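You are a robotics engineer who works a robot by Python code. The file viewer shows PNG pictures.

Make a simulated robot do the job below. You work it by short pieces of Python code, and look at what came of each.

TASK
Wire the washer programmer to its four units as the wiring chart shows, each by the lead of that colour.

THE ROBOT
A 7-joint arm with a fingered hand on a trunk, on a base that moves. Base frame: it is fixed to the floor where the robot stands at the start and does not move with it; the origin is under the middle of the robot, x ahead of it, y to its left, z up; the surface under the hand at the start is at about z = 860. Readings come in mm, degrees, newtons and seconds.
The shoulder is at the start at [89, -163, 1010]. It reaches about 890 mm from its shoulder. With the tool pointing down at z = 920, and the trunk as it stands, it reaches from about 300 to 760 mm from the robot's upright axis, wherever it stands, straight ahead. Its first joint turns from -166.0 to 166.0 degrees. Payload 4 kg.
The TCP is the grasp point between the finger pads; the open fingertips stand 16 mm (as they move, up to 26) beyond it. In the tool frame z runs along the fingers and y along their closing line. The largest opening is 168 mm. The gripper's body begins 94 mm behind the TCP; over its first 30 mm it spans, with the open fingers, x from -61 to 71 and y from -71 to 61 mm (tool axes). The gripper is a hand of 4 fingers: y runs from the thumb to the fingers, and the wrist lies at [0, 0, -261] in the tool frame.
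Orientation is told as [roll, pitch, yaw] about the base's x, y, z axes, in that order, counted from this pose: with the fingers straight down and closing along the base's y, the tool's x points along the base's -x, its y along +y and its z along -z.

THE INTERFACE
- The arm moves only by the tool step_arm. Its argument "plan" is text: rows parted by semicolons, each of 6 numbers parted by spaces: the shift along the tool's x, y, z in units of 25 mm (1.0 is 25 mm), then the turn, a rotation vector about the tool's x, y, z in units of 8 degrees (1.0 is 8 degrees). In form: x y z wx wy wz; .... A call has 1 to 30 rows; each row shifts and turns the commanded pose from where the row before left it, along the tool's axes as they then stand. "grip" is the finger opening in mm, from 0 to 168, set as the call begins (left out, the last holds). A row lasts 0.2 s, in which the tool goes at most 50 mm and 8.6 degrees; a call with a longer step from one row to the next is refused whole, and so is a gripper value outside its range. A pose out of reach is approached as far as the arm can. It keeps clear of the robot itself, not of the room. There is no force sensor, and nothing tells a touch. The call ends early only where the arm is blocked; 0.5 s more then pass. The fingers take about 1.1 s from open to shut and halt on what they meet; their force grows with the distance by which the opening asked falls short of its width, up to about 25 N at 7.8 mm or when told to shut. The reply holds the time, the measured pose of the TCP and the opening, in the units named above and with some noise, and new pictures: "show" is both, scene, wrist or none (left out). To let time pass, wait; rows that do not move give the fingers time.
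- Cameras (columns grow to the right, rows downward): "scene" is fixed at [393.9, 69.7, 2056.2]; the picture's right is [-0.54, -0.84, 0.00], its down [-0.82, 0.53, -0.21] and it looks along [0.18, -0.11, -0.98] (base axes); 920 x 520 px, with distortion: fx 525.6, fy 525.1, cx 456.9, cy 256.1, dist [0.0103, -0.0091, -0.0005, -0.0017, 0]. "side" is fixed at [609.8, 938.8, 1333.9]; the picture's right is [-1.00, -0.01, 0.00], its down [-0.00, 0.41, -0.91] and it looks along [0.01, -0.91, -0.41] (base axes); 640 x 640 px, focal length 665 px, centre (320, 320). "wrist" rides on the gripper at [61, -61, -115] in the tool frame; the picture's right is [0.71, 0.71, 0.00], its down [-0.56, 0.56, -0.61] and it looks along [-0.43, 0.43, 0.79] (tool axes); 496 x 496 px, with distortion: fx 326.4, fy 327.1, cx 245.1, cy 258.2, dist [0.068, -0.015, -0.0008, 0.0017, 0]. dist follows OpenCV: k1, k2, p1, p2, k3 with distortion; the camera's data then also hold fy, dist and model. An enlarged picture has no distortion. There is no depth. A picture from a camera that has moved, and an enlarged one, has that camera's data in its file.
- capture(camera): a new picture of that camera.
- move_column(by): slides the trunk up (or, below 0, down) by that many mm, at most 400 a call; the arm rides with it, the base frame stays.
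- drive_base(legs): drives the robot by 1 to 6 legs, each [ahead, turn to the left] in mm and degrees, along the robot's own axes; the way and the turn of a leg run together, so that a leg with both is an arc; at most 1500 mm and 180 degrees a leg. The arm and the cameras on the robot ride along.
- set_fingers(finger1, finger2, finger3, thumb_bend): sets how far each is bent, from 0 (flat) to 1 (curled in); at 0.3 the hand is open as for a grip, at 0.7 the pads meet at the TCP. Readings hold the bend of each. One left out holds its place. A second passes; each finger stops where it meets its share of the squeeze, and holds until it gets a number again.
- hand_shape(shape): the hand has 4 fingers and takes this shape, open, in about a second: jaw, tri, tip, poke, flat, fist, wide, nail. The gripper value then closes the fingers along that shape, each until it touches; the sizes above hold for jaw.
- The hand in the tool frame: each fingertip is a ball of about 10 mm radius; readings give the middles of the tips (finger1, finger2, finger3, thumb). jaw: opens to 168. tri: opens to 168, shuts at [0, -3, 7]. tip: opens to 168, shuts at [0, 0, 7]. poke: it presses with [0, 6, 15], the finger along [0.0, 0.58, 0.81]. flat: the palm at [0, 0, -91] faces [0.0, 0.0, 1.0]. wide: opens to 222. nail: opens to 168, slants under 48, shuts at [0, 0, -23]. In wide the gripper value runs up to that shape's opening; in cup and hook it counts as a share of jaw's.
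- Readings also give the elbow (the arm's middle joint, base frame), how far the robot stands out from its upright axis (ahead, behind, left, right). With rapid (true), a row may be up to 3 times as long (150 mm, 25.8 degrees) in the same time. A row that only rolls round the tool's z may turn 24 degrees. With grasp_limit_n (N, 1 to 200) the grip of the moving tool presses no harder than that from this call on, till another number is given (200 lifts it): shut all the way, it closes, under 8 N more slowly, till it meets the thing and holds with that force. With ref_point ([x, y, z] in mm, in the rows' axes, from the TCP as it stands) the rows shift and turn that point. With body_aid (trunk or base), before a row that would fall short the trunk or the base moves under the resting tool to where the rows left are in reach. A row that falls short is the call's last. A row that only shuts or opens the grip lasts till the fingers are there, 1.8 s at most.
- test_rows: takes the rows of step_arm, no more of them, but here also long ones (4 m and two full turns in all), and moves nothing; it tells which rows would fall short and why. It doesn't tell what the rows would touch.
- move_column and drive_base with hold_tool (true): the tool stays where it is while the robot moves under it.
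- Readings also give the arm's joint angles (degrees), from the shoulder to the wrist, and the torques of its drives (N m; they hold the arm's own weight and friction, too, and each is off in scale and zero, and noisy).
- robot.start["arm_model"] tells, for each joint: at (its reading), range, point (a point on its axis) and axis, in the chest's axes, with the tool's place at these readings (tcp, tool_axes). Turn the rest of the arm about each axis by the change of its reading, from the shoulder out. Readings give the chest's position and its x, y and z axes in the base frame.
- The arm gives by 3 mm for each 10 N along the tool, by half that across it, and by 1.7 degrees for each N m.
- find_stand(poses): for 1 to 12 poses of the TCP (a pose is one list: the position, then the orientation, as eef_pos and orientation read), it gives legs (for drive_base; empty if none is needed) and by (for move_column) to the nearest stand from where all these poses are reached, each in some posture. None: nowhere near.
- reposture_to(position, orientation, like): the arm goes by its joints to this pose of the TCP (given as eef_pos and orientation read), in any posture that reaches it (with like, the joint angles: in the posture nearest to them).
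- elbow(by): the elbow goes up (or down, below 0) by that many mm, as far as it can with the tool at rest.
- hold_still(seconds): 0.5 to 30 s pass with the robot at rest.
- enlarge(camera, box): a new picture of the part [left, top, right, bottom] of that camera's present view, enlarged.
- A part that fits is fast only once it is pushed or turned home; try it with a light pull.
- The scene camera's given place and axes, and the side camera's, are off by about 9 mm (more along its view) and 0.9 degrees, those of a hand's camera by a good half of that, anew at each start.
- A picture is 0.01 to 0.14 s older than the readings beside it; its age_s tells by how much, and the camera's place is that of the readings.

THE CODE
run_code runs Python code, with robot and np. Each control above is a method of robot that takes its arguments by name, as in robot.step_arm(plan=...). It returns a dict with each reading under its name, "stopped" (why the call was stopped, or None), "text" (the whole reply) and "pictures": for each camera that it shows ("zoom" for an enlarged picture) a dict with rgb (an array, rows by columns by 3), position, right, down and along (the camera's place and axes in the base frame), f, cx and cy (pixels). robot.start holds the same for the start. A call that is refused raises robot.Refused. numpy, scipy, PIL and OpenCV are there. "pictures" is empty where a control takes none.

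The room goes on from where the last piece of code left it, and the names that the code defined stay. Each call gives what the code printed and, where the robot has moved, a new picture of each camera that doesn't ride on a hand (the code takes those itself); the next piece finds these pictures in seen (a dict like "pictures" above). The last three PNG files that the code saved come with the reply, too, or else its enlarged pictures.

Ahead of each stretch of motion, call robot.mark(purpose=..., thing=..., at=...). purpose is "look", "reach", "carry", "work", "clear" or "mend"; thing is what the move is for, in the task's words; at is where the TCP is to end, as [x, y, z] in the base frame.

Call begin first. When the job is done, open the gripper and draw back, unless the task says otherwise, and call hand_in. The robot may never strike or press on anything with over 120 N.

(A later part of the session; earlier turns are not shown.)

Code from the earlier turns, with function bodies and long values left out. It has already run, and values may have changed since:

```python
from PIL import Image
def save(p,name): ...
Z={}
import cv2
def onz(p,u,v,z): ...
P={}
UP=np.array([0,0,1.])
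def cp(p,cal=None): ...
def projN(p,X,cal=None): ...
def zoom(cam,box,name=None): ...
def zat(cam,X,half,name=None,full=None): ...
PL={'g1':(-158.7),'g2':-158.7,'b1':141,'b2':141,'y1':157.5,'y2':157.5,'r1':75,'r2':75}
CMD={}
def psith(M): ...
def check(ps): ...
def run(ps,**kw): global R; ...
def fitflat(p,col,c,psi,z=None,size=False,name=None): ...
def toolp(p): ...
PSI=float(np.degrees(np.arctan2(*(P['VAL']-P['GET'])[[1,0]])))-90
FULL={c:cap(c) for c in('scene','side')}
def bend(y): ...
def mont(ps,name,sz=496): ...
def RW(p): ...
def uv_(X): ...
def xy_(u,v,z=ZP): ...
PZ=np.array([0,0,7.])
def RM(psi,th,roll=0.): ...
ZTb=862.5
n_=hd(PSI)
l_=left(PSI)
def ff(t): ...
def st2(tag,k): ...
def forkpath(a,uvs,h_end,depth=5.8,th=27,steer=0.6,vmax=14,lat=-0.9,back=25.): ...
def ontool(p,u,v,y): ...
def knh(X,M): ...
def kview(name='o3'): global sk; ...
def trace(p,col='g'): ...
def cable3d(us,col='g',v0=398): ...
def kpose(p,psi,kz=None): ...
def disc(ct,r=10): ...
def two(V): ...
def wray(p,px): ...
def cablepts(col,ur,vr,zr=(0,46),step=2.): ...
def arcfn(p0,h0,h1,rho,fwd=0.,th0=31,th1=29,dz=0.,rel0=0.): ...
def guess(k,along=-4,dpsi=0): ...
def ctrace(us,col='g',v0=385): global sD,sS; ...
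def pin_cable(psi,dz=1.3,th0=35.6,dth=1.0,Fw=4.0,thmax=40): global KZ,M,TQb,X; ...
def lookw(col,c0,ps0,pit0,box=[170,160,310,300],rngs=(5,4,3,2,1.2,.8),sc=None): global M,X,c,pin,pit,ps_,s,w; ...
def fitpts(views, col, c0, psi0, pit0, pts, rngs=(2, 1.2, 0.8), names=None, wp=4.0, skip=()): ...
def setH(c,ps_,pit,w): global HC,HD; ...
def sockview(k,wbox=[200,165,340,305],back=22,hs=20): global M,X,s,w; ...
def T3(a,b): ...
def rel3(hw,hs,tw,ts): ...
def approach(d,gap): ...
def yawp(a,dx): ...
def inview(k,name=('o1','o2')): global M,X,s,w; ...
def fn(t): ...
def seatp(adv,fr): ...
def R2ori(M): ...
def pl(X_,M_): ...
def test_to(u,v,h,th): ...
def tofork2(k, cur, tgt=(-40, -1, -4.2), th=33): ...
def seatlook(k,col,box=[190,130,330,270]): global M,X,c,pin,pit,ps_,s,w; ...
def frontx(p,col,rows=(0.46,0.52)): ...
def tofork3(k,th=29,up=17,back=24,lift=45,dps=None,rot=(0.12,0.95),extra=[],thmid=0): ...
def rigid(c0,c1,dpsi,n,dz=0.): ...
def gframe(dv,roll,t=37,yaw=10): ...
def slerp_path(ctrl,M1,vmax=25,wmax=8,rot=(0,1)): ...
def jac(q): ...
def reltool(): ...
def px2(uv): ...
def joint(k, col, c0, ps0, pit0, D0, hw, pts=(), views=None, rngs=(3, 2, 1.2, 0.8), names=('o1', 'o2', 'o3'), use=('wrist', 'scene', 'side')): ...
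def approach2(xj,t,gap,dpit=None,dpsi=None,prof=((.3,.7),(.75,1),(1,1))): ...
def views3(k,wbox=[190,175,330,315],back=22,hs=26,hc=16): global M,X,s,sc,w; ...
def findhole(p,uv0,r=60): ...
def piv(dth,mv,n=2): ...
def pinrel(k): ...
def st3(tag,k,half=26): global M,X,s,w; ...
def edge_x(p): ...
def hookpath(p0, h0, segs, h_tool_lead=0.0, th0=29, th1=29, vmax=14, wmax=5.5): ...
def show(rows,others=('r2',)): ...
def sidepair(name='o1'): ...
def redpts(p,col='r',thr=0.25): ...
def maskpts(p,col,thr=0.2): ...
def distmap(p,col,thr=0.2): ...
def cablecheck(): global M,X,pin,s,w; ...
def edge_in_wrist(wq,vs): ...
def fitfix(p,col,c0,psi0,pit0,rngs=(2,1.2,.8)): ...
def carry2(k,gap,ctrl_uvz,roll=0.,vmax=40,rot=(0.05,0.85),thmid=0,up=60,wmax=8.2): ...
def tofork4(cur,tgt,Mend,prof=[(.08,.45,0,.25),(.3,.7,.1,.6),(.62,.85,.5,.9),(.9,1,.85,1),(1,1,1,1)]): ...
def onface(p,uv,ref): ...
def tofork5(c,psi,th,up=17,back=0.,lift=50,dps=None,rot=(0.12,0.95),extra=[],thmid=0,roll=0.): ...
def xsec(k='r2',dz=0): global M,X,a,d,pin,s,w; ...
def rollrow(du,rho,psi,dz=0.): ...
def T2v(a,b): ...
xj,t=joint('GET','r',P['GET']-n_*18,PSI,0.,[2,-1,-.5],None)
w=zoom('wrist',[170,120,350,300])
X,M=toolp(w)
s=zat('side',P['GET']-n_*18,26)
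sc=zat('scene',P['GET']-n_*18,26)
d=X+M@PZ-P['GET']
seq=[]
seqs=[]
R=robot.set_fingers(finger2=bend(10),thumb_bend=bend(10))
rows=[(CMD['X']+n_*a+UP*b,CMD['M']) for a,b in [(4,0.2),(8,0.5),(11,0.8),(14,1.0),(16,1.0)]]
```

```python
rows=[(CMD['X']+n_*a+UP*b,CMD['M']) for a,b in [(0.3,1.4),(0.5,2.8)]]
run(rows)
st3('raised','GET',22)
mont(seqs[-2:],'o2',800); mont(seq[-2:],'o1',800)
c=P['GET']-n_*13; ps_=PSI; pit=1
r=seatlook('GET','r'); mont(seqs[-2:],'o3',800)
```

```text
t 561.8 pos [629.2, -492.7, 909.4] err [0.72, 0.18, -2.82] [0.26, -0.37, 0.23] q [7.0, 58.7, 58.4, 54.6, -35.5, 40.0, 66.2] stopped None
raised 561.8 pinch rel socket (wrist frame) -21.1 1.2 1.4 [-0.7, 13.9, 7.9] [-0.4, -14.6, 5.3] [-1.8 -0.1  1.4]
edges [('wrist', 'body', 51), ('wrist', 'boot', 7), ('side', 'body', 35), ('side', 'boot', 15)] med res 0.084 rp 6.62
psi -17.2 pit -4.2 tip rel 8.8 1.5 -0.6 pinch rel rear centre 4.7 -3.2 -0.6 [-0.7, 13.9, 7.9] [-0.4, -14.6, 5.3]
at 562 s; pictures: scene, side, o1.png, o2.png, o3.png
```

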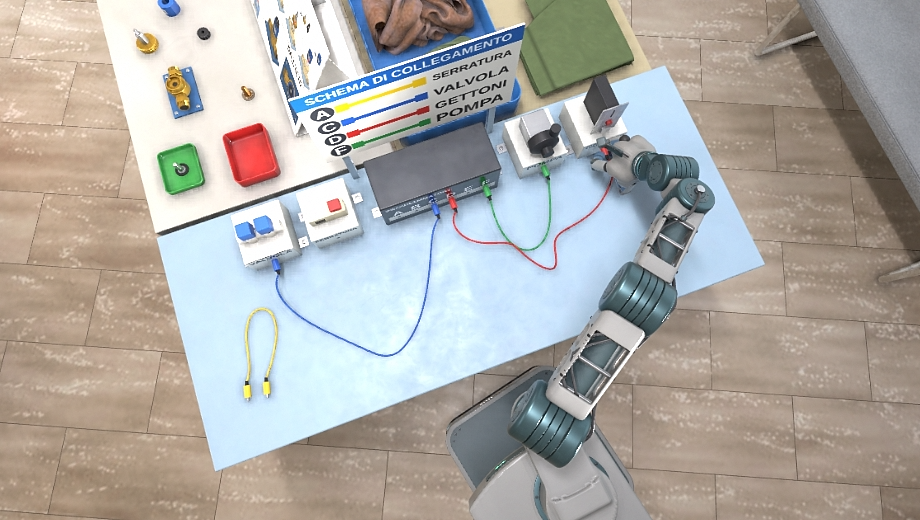

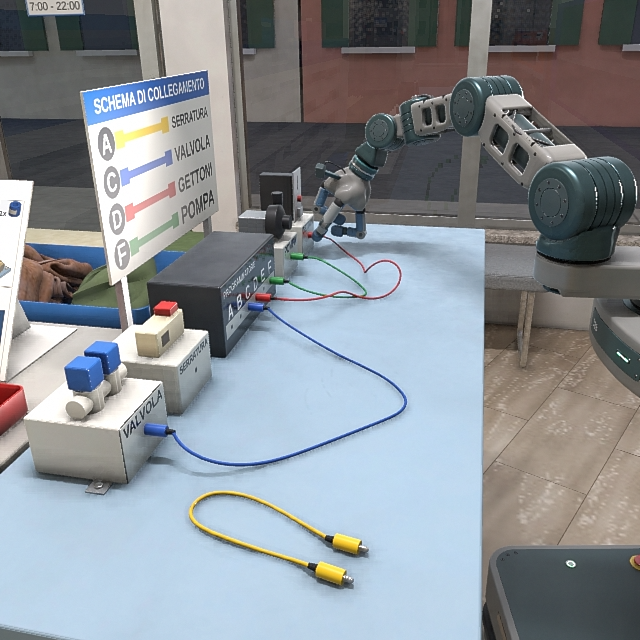

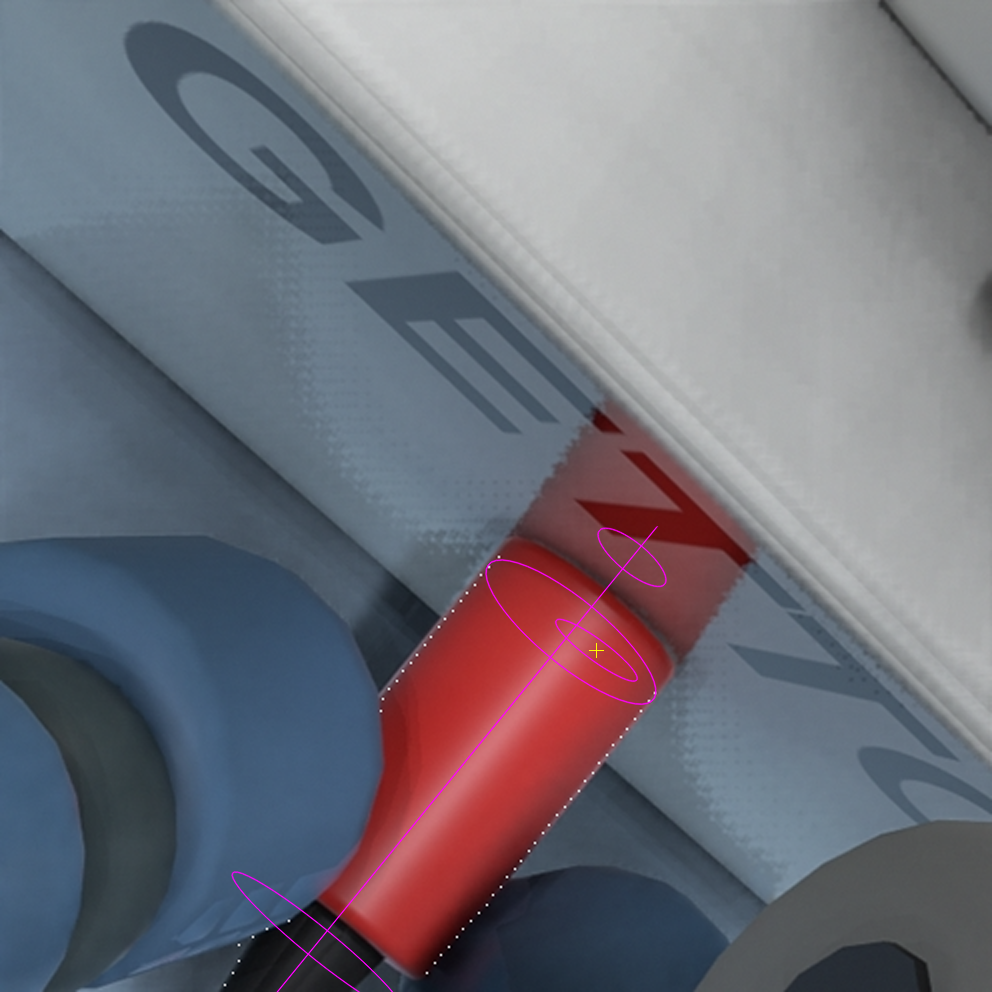

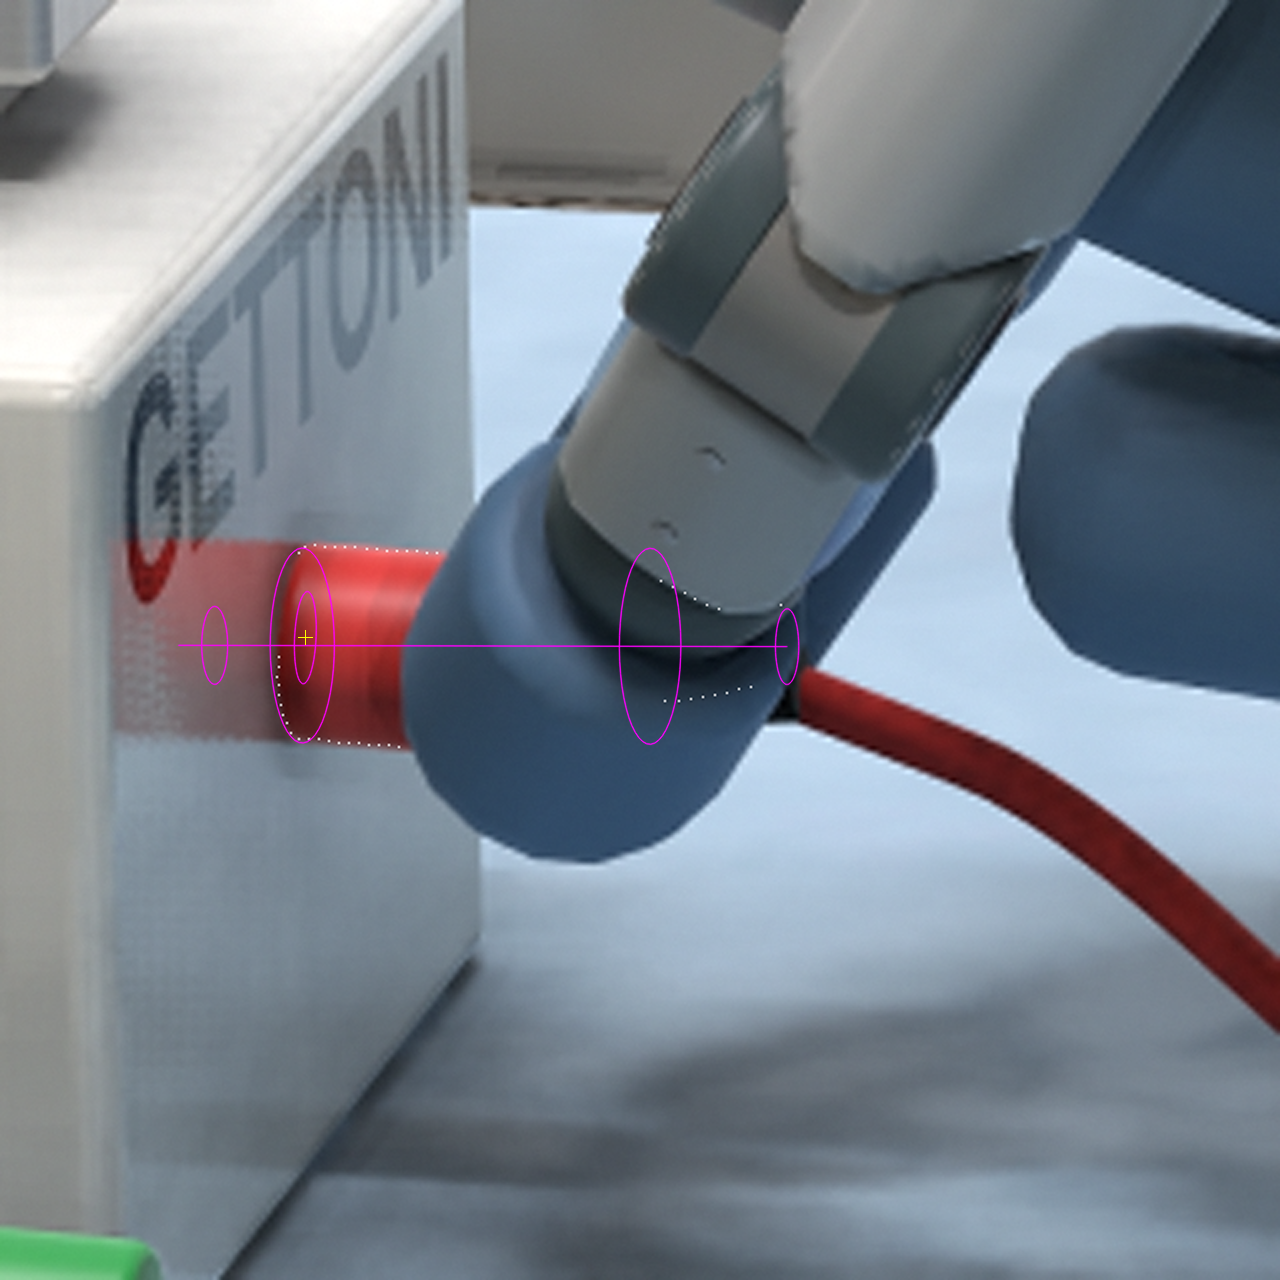

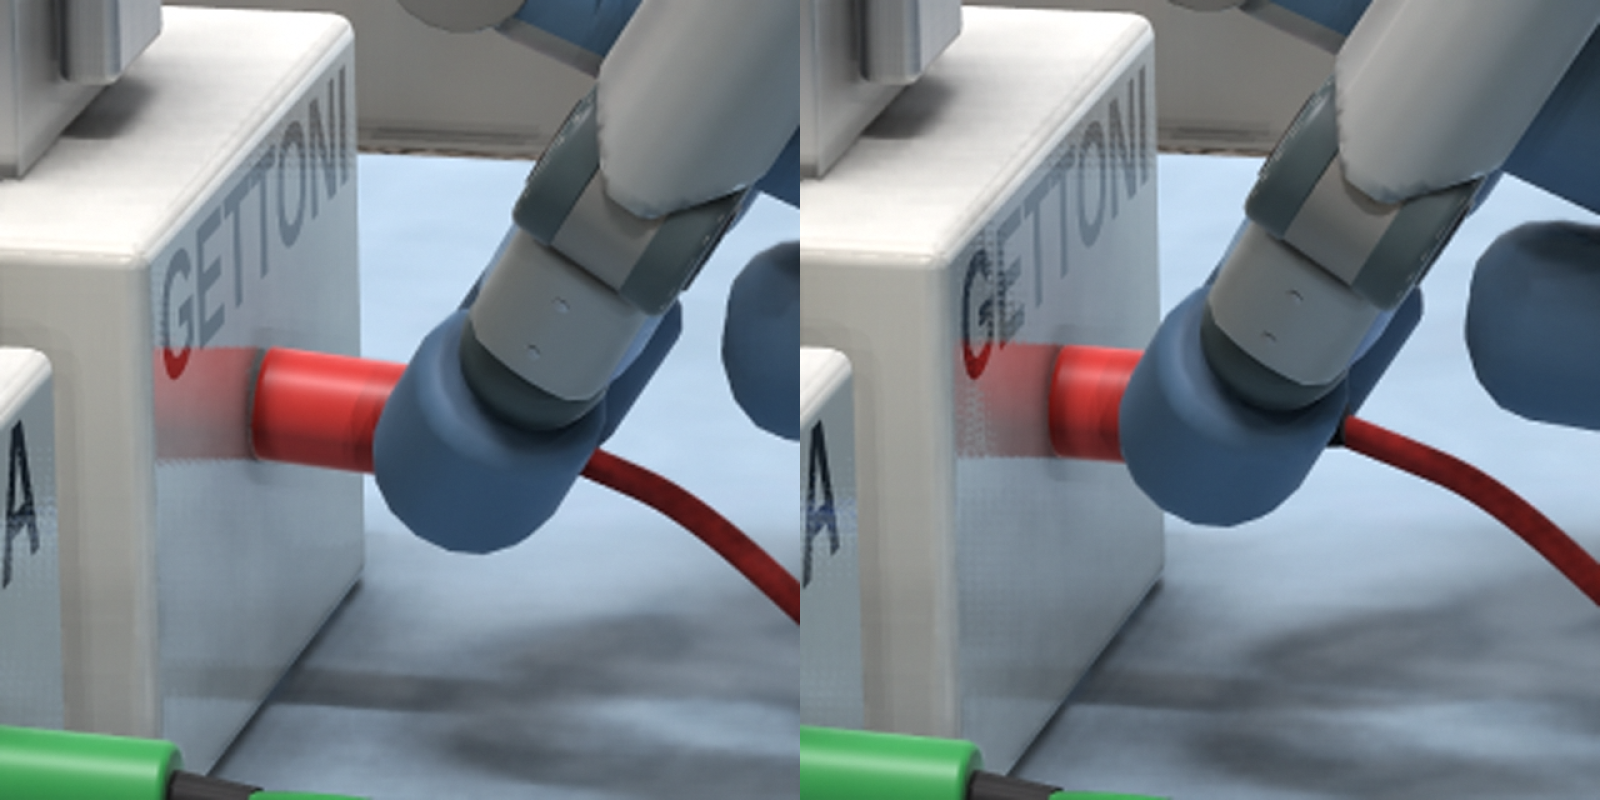

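```python
robot.mark(purpose='clear',thing='red lead plug in GETTONI',at=(P['GET']-n_*60+UP*60).round().tolist())
w0=zoom('wrist',[230,180,310,260]); s0=zat('side',P['GET']-n_*6,8)
R=robot.set_fingers(finger2=bend(21),thumb_bend=bend(21))
w1=zoom('wrist',[230,180,310,260]); s1=zat('side',P['GET']-n_*6,8)
mont([w0,w1],'o1',800); mont([s0,s1],'o2',800); print(R['fingertips'])
```

```text
[[-24.2, 0.0, -52.8], [-0.5, 21.8, 7.0], [-24.1, -0.3, -24.7], [0.1, -22.0, 6.5]]
at 563 s; pictures: scene, side, o1.png, o2.png
```

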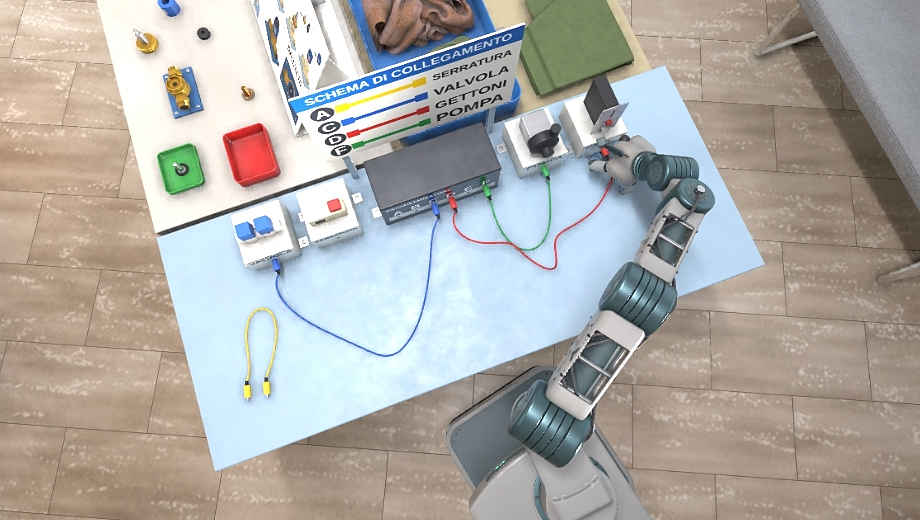

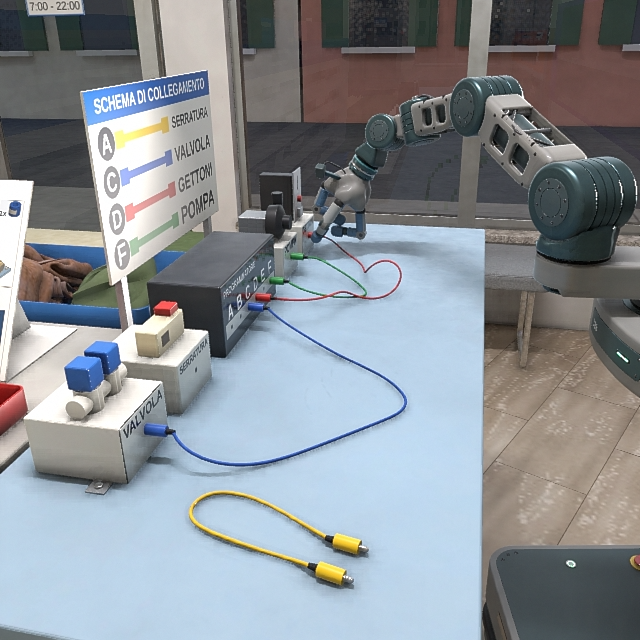

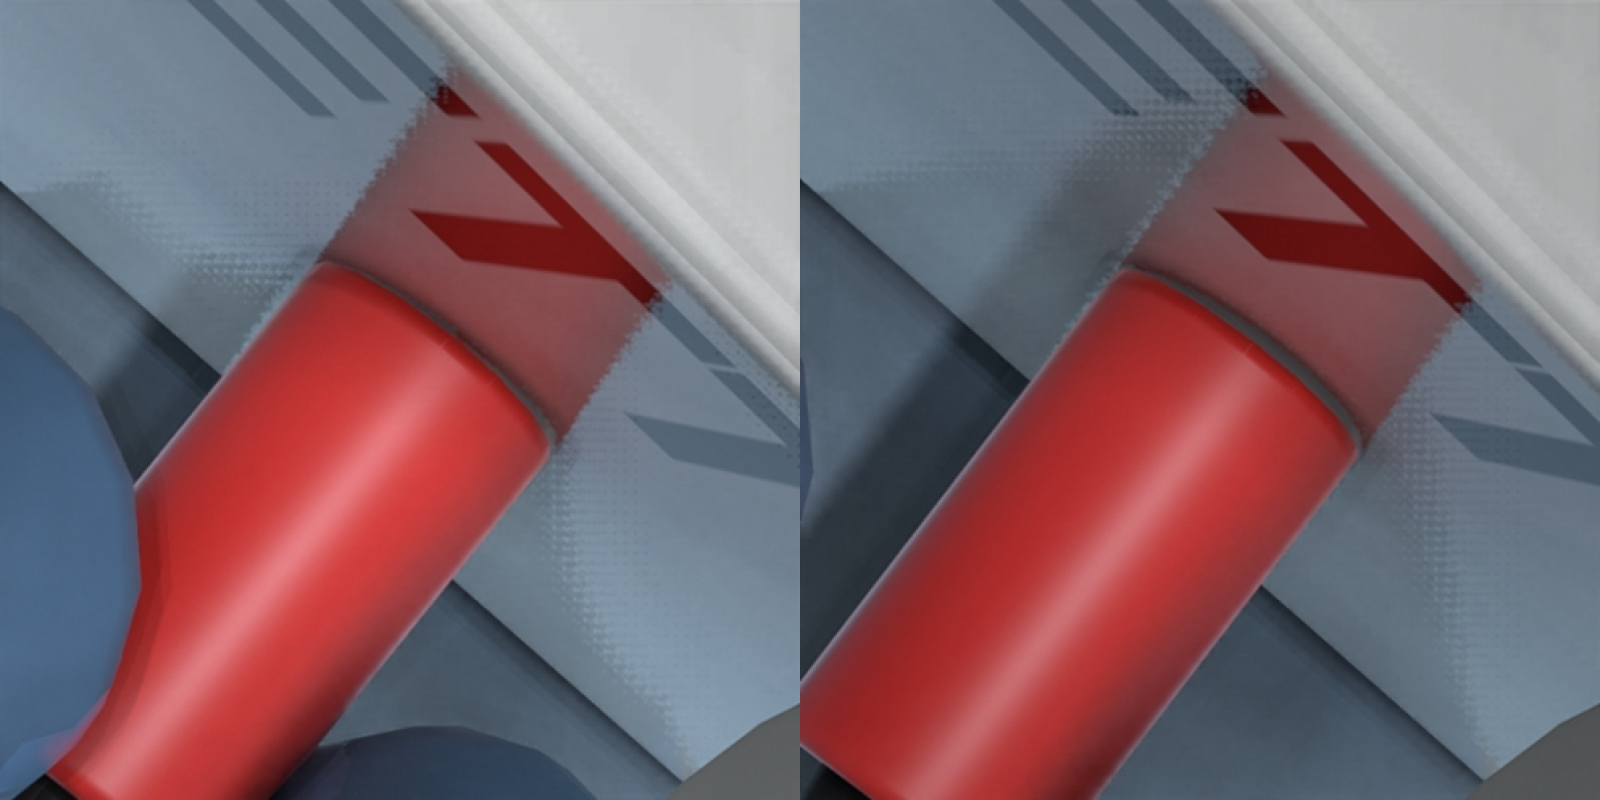

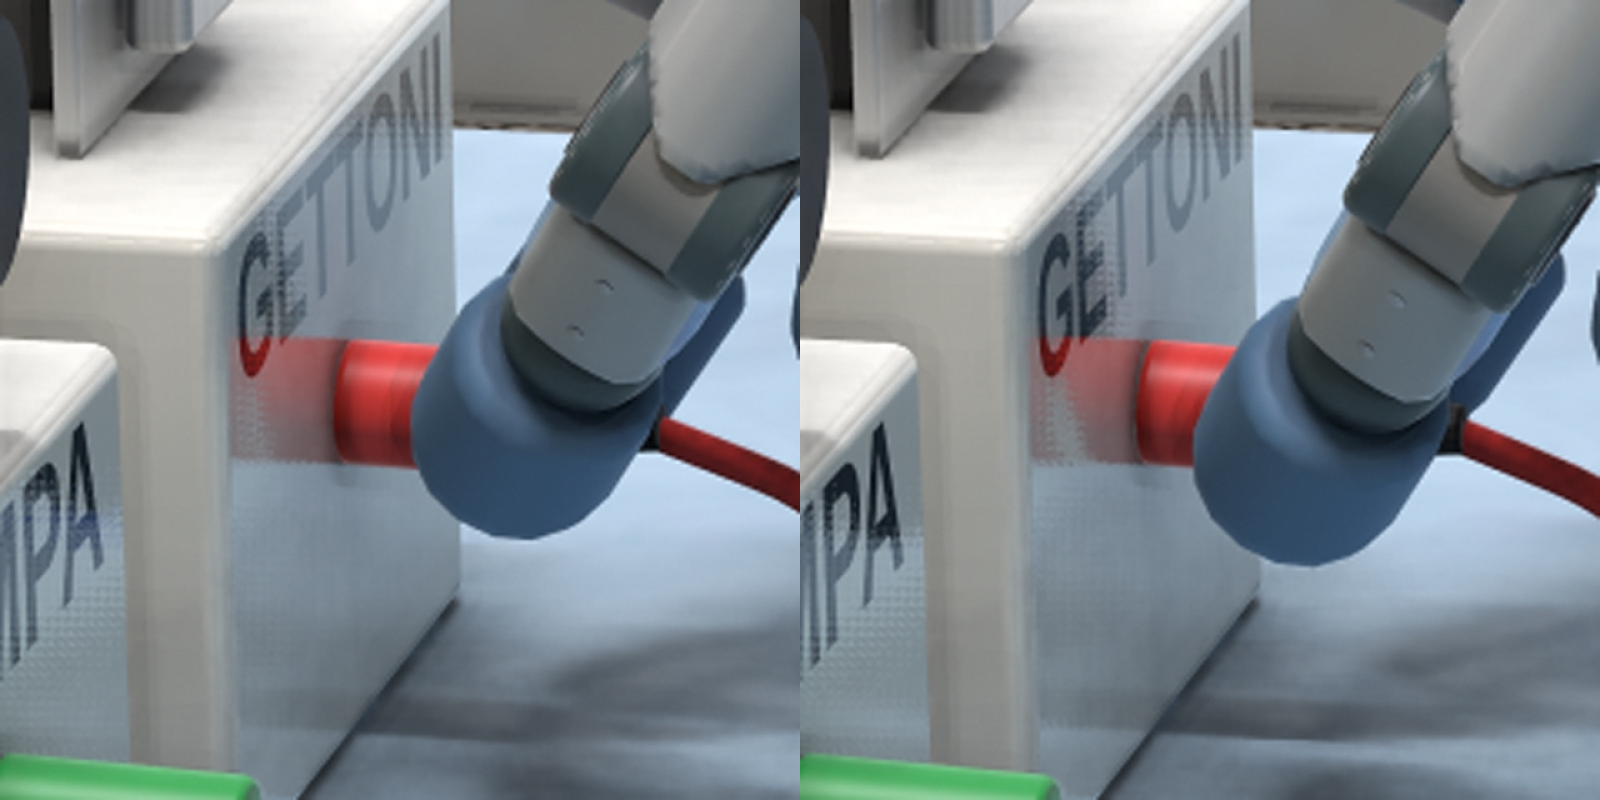

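```python
ks=['VAL','C','D','F','POM','GET']
ims=[]
for k in ks:
    dist=np.linalg.norm(P[k]-np.array(FULL['side']['position'])); h=22*665/dist
    ims.append(zat('side',P[k]-n_*12,h))
mont(ims[:3],'o1',640); mont(ims[3:],'o2',640)
print(list(Z.keys())[-40:])
```

```text
['s1', 's2', 'c1', 'c2', 'c3', 's3', 'c4', 's4', 'b', 'c', 'h1', 'h2', 'h3', 'w1', 'w2', 'w3', 'W1', 'W2', 'wz', 'wb', 'wg', 'sz', 'o1', 'o2', 'cs', 'sz2', 'o3', 'W4', 'W5', 'w.png', 's.png', 'sc.png', 't1', 't2']
at 563 s; pictures: o1.png, o2.png
```

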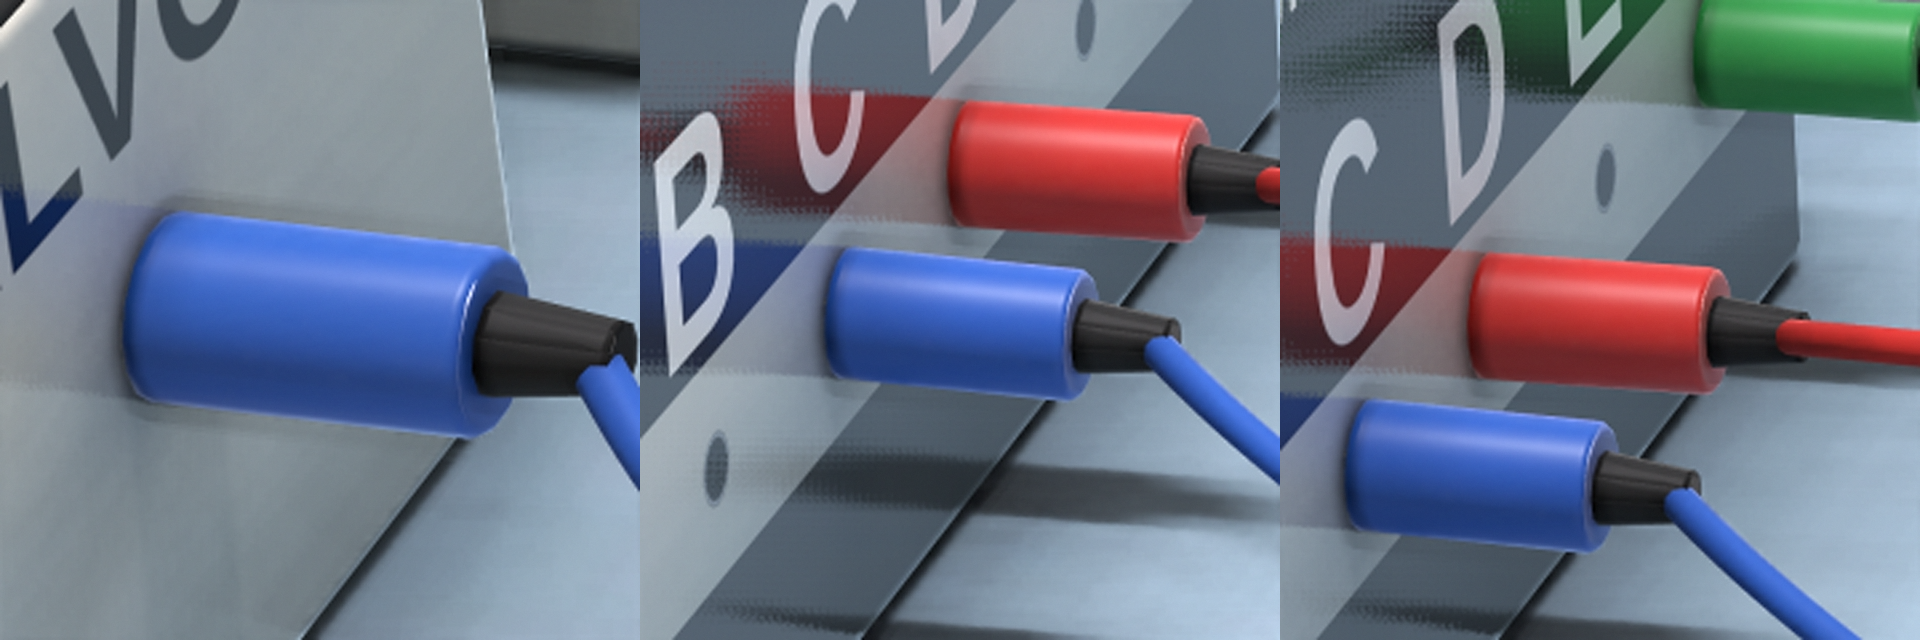

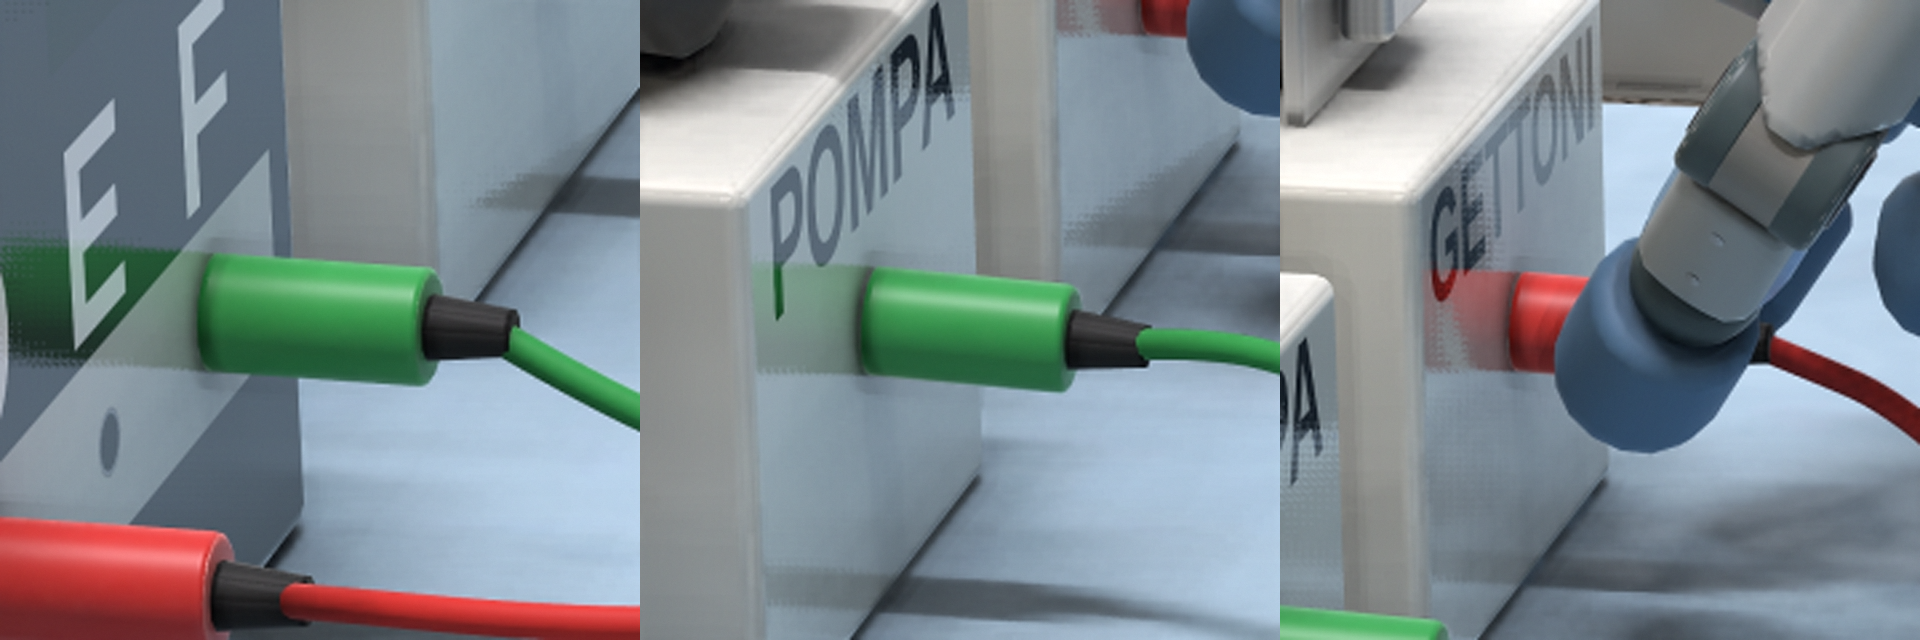

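```python
sS=zat('scene',xy_(200,1000,870),120); sD=zat('side',xy_(200,1000,880),230)
def grid(p,name,ur=(0,401,50),vr=(600,1351,50),extra=[]):
    im=np.ascontiguousarray(p['rgb']).astype('uint8').copy(); im=cv2.resize(im,None,fx=2,fy=2,interpolation=cv2.INTER_CUBIC)
    for u in range(*ur):
        for v in range(*vr):
            q=projN(p,xy_(u,v,ZTb))[0]*2+.5; cv2.circle(im,(int(q[0]),int(q[1])),2,(255,0,255),-1)
            if u%100==0 and v%100==0: cv2.putText(im,'%d,%d'%(u,v),(int(q[0])+3,int(q[1])-3),0,.45,(120,0,120),1)
    for pts,col_ in extra:
        q=projN(p,np.array(pts))*2+.5; cv2.polylines(im,[q.astype('int32')],False,col_,1)
    Image.fromarray(im).save(name+'.png')
grid(sS,'o1'); save(sD,'o2.png')
```

```text
at 563 s; pictures: o1.png, o2.png
```

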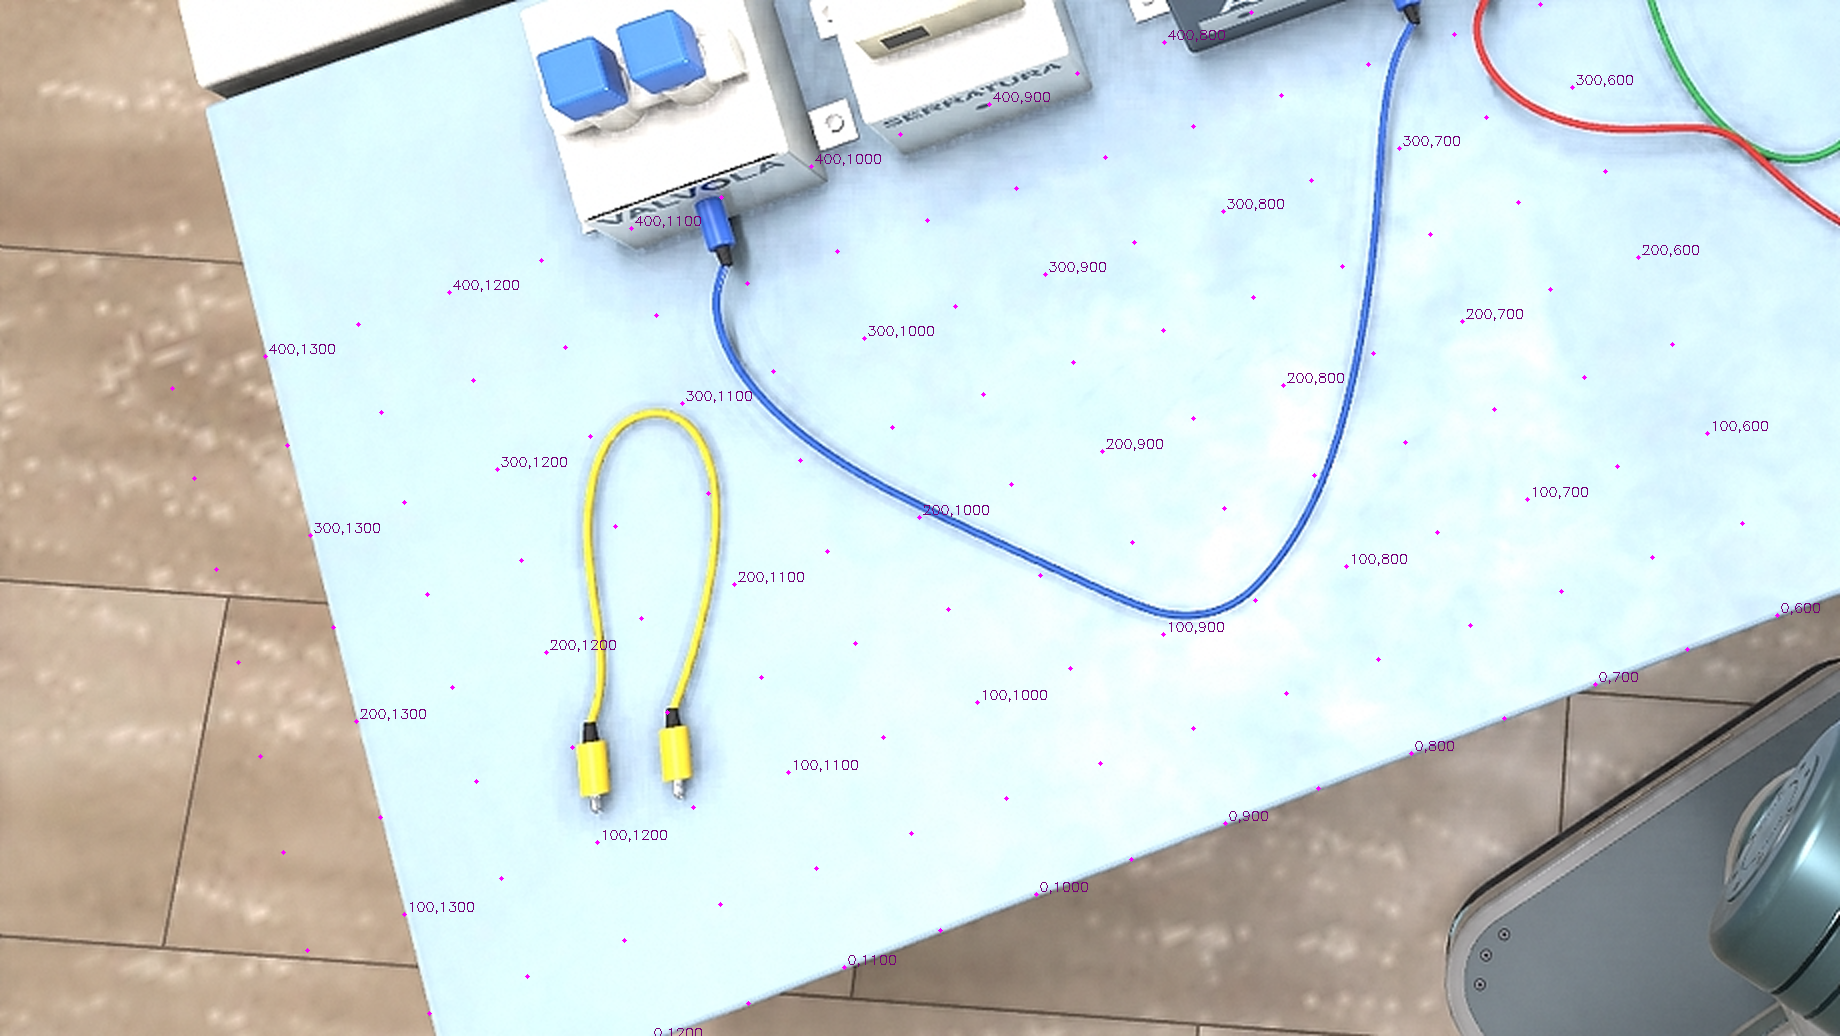

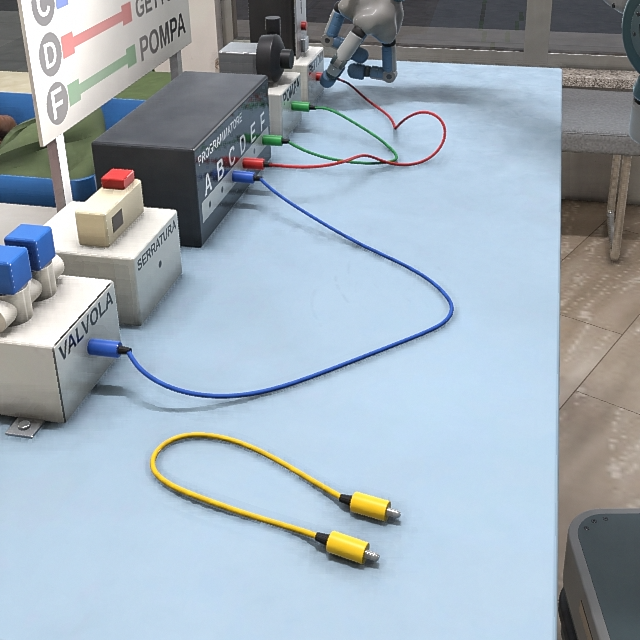

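```python
pts=[(590,722),(598,700),(601,660),(597,620),(591,580),(588,540),(590,500),(597,465),(611,435),(630,418),(655,412),(680,418),(699,436),(711,468),(717,505),(715,545),(710,590),(700,635),(688,675),(673,708)]
from scipy.interpolate import splprep,splev
Wp=np.array([onz(cp(sS),(u-.5)/2,(v-.5)/2,ZTb+(6.75 if i in(0,len(pts)-1) else 2.5)) for i,(u,v) in enumerate(pts)])
tck,_=splprep(Wp.T,s=1.0); Q=np.array(splev(np.linspace(0,1,400),tck)).T
print('yellow length',np.linalg.norm(np.diff(Q,axis=0),axis=1).sum(), uv_(Q[0]),uv_(Q[-1]))
print({k:uv_(P[k]).round(1) for k in ['SER','A','F','POM','VAL','C']})
g1=zat('scene',xy_(300,480,880),60); g2=zat('side',xy_(300,480,885),60)
grid(g1,'o1',(200,401,50),(300,651,50)); Image.fromarray(cv2.resize(np.ascontiguousarray(g2['rgb']).astype('uint8'),None,fx=2,fy=2,interpolation=cv2.INTER_CUBIC)).save('o2.png')
y3=zat('scene',xy_(140,1170,870),22); y4=zat('side',xy_(140,1170,870),55)
for k in('y1','y2'):
    for p in (y3,y4):
        a=fitflat(p,'y',P[k],PL[k]); print(k,p['cam'],uv_(a[0]).round(1),round(a[1],1),a[3:])
save(y4,'o3.png')
```

```text
yellow length 346.9424810163197 [ 158.04 1185.78] [ 150.25 1144.33]
{'SER': array([386.7, 898.5]), 'A': array([386.8, 756.8]), 'F': array([386.3, 545.7]), 'POM': array([387. , 401.5]), 'VAL': array([ 386.7, 1047.7]), 'C': array([386.2, 672.2])}
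y1 scene [ 135.5 1189.9] 157.9 (90, 0.030124993554679493)
y1 side [ 135.8 1189.4] 154.6 (80, 0.07120594279113017)
y2 scene [ 128.1 1148.9] 157.3 (90, 0.03017479060311173)
y2 side [ 128.2 1149. ] 157.5 (76, 0.03352082483758387)
at 563 s; pictures: o1.png, o2.png, o3.png
```

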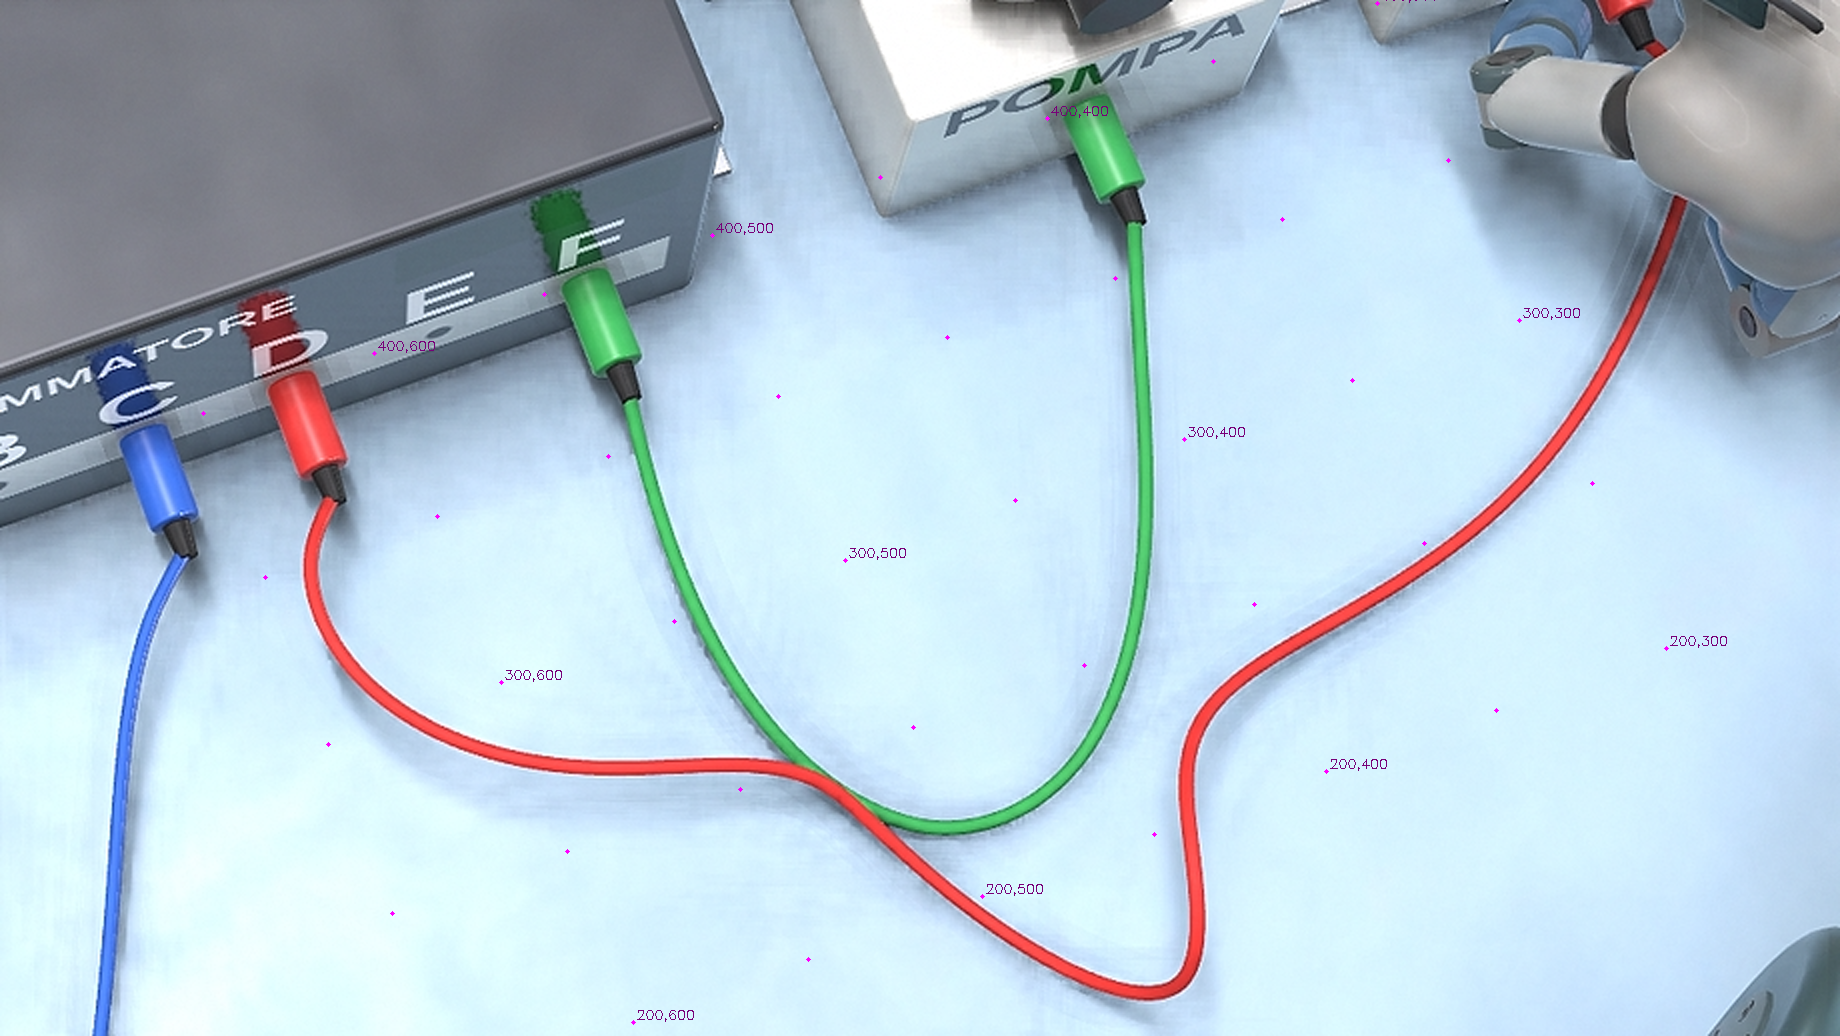

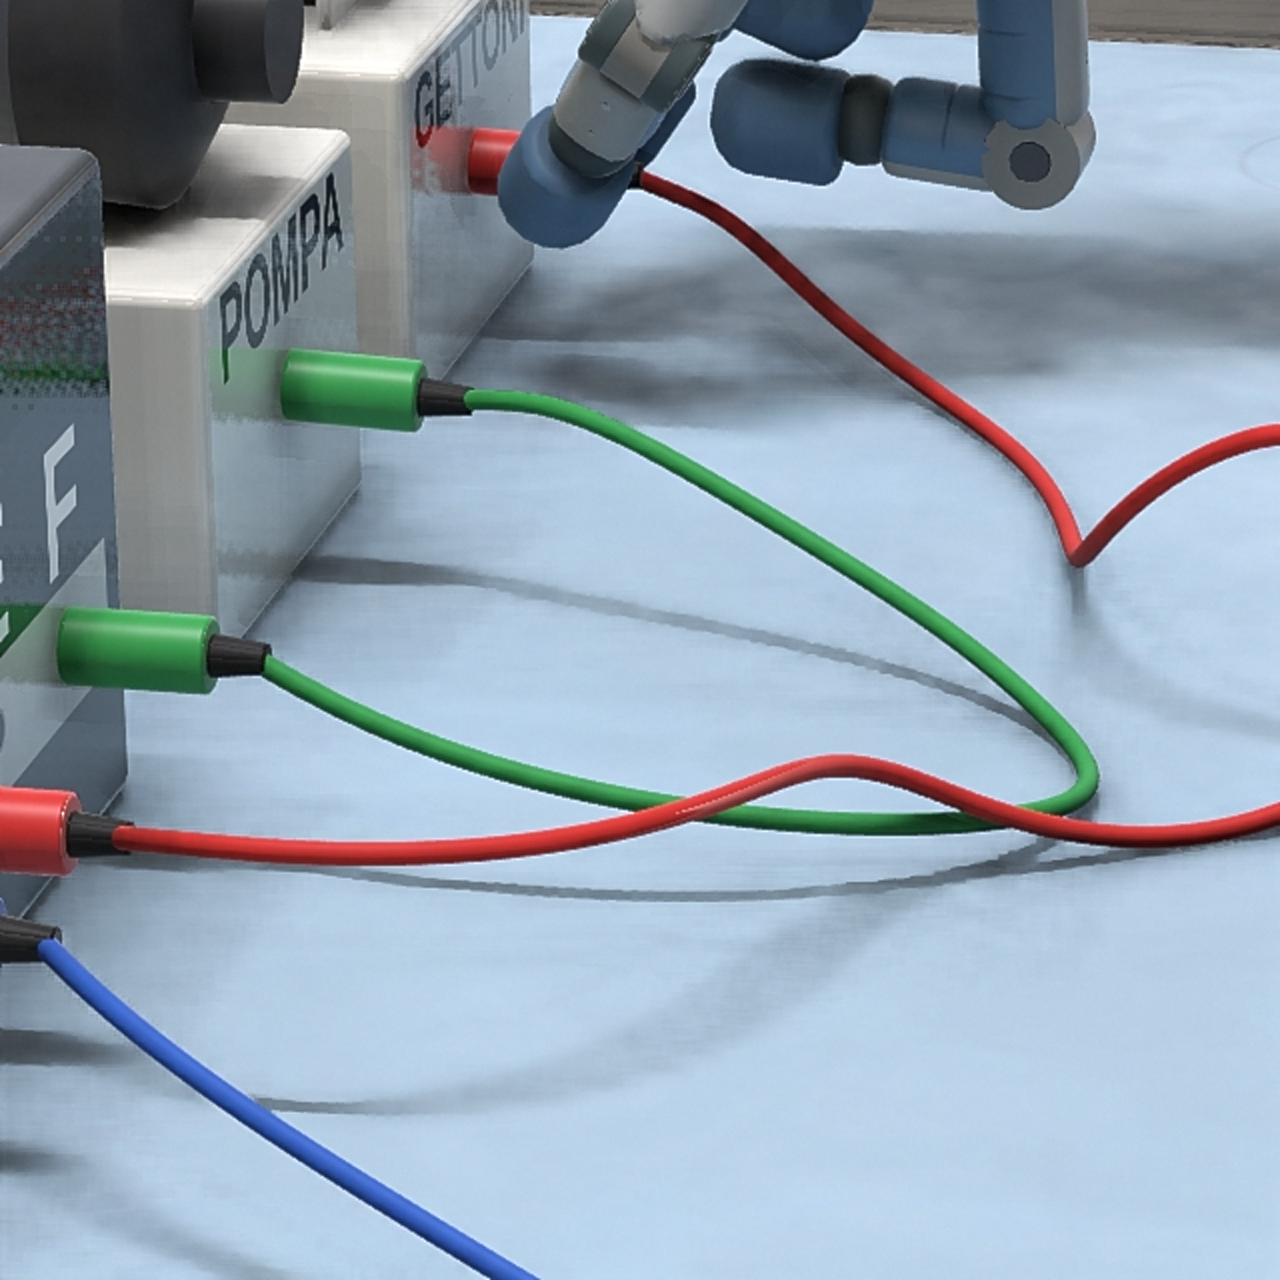

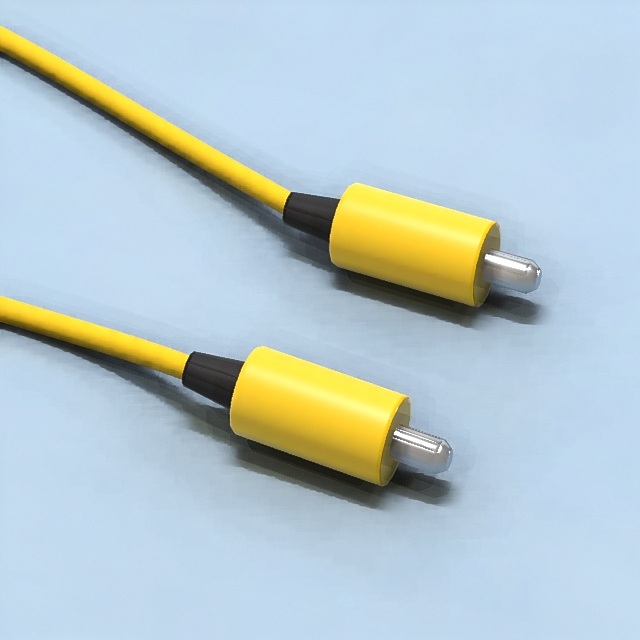

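```python
print(R['text'])
print({k:v for k,v in R.items() if k not in('text','pictures')})
a=zoom('scene',[380,280,800,518]); save(a,'o1.png')
b=zoom('side',[400,300,640,640]); save(b,'o2.png')
print(uv_([18.4,1.5,0]),uv_([107,-161,0]))
```

```text
clock: 562.8
eef_pos: [629.2, -492.8, 908.9]
orientation: [-0.4, 33.3, 167.5]
finger_gap: 53.1
shape: fingers
bend: [1.0, 0.64, 0.71, 0.64]
fingertips: [[-24.2, 0.0, -52.8], [-0.5, 21.8, 7.0], [-24.1, -0.3, -24.7], [0.1, -22.0, 6.5]]
joint angles: [7.0, 58.7, 58.5, 54.6, -35.6, 39.9, 66.2]
joint torques: [-0.31, 0.4, -17.28, -5.32, -0.68, -0.99, 0.08]
elbow: [339.3, -241.0, 1200.7]
trunk travel left (down, up): [-575.0, 15.0]
robot x, y, heading: [18.4, 1.5, -0.0]
stands out: [637.0, 255.0, 267.0, 560.0]
chest position: [16.4, 0.3, 1093.9]
chest axes: [[1.0, -0.0001, 0.0], [0.0001, 1.0, 0.0], [0.0, 0.0, 1.0]]
{'stopped': None, 'clock': 562.8, 'eef_pos': [629.2, -492.8, 908.9], 'orientation': [-0.4, 33.3, 167.5], 'finger_gap': 53.1, 'shape': 'fingers', 'bend': [1.0, 0.64, 0.71, 0.64], 'fingertips': [[-24.2, 0.0, -52.8], [-0.5, 21.8, 7.0], [-24.1, -0.3, -24.7], [0.1, -22.0, 6.5]], 'joint angles': [7.0, 58.7, 58.5, 54.6, -35.6, 39.9, 66.2], 'joint torques': [-0.31, 0.4, -17.28, -5.32, -0.68, -0.99, 0.08], 'elbow': [339.3, -241.0, 1200.7], 'trunk travel left (down, up)': [-575.0, 15.0], 'robot x, y, heading': [18.4, 1.5, -0.0], 'stands out': [637.0, 255.0, 267.0, 560.0], 'chest position': [16.4, 0.3, 1093.9], 'chest axes': [[1.0, -0.0001, 0.0], [0.0001, 1.0, 0.0], [0.0, 0.0, 1.0]]}
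[-342.98  603.39] [-221.43  463.81]
at 563 s; pictures: o1.png, o2.png
```

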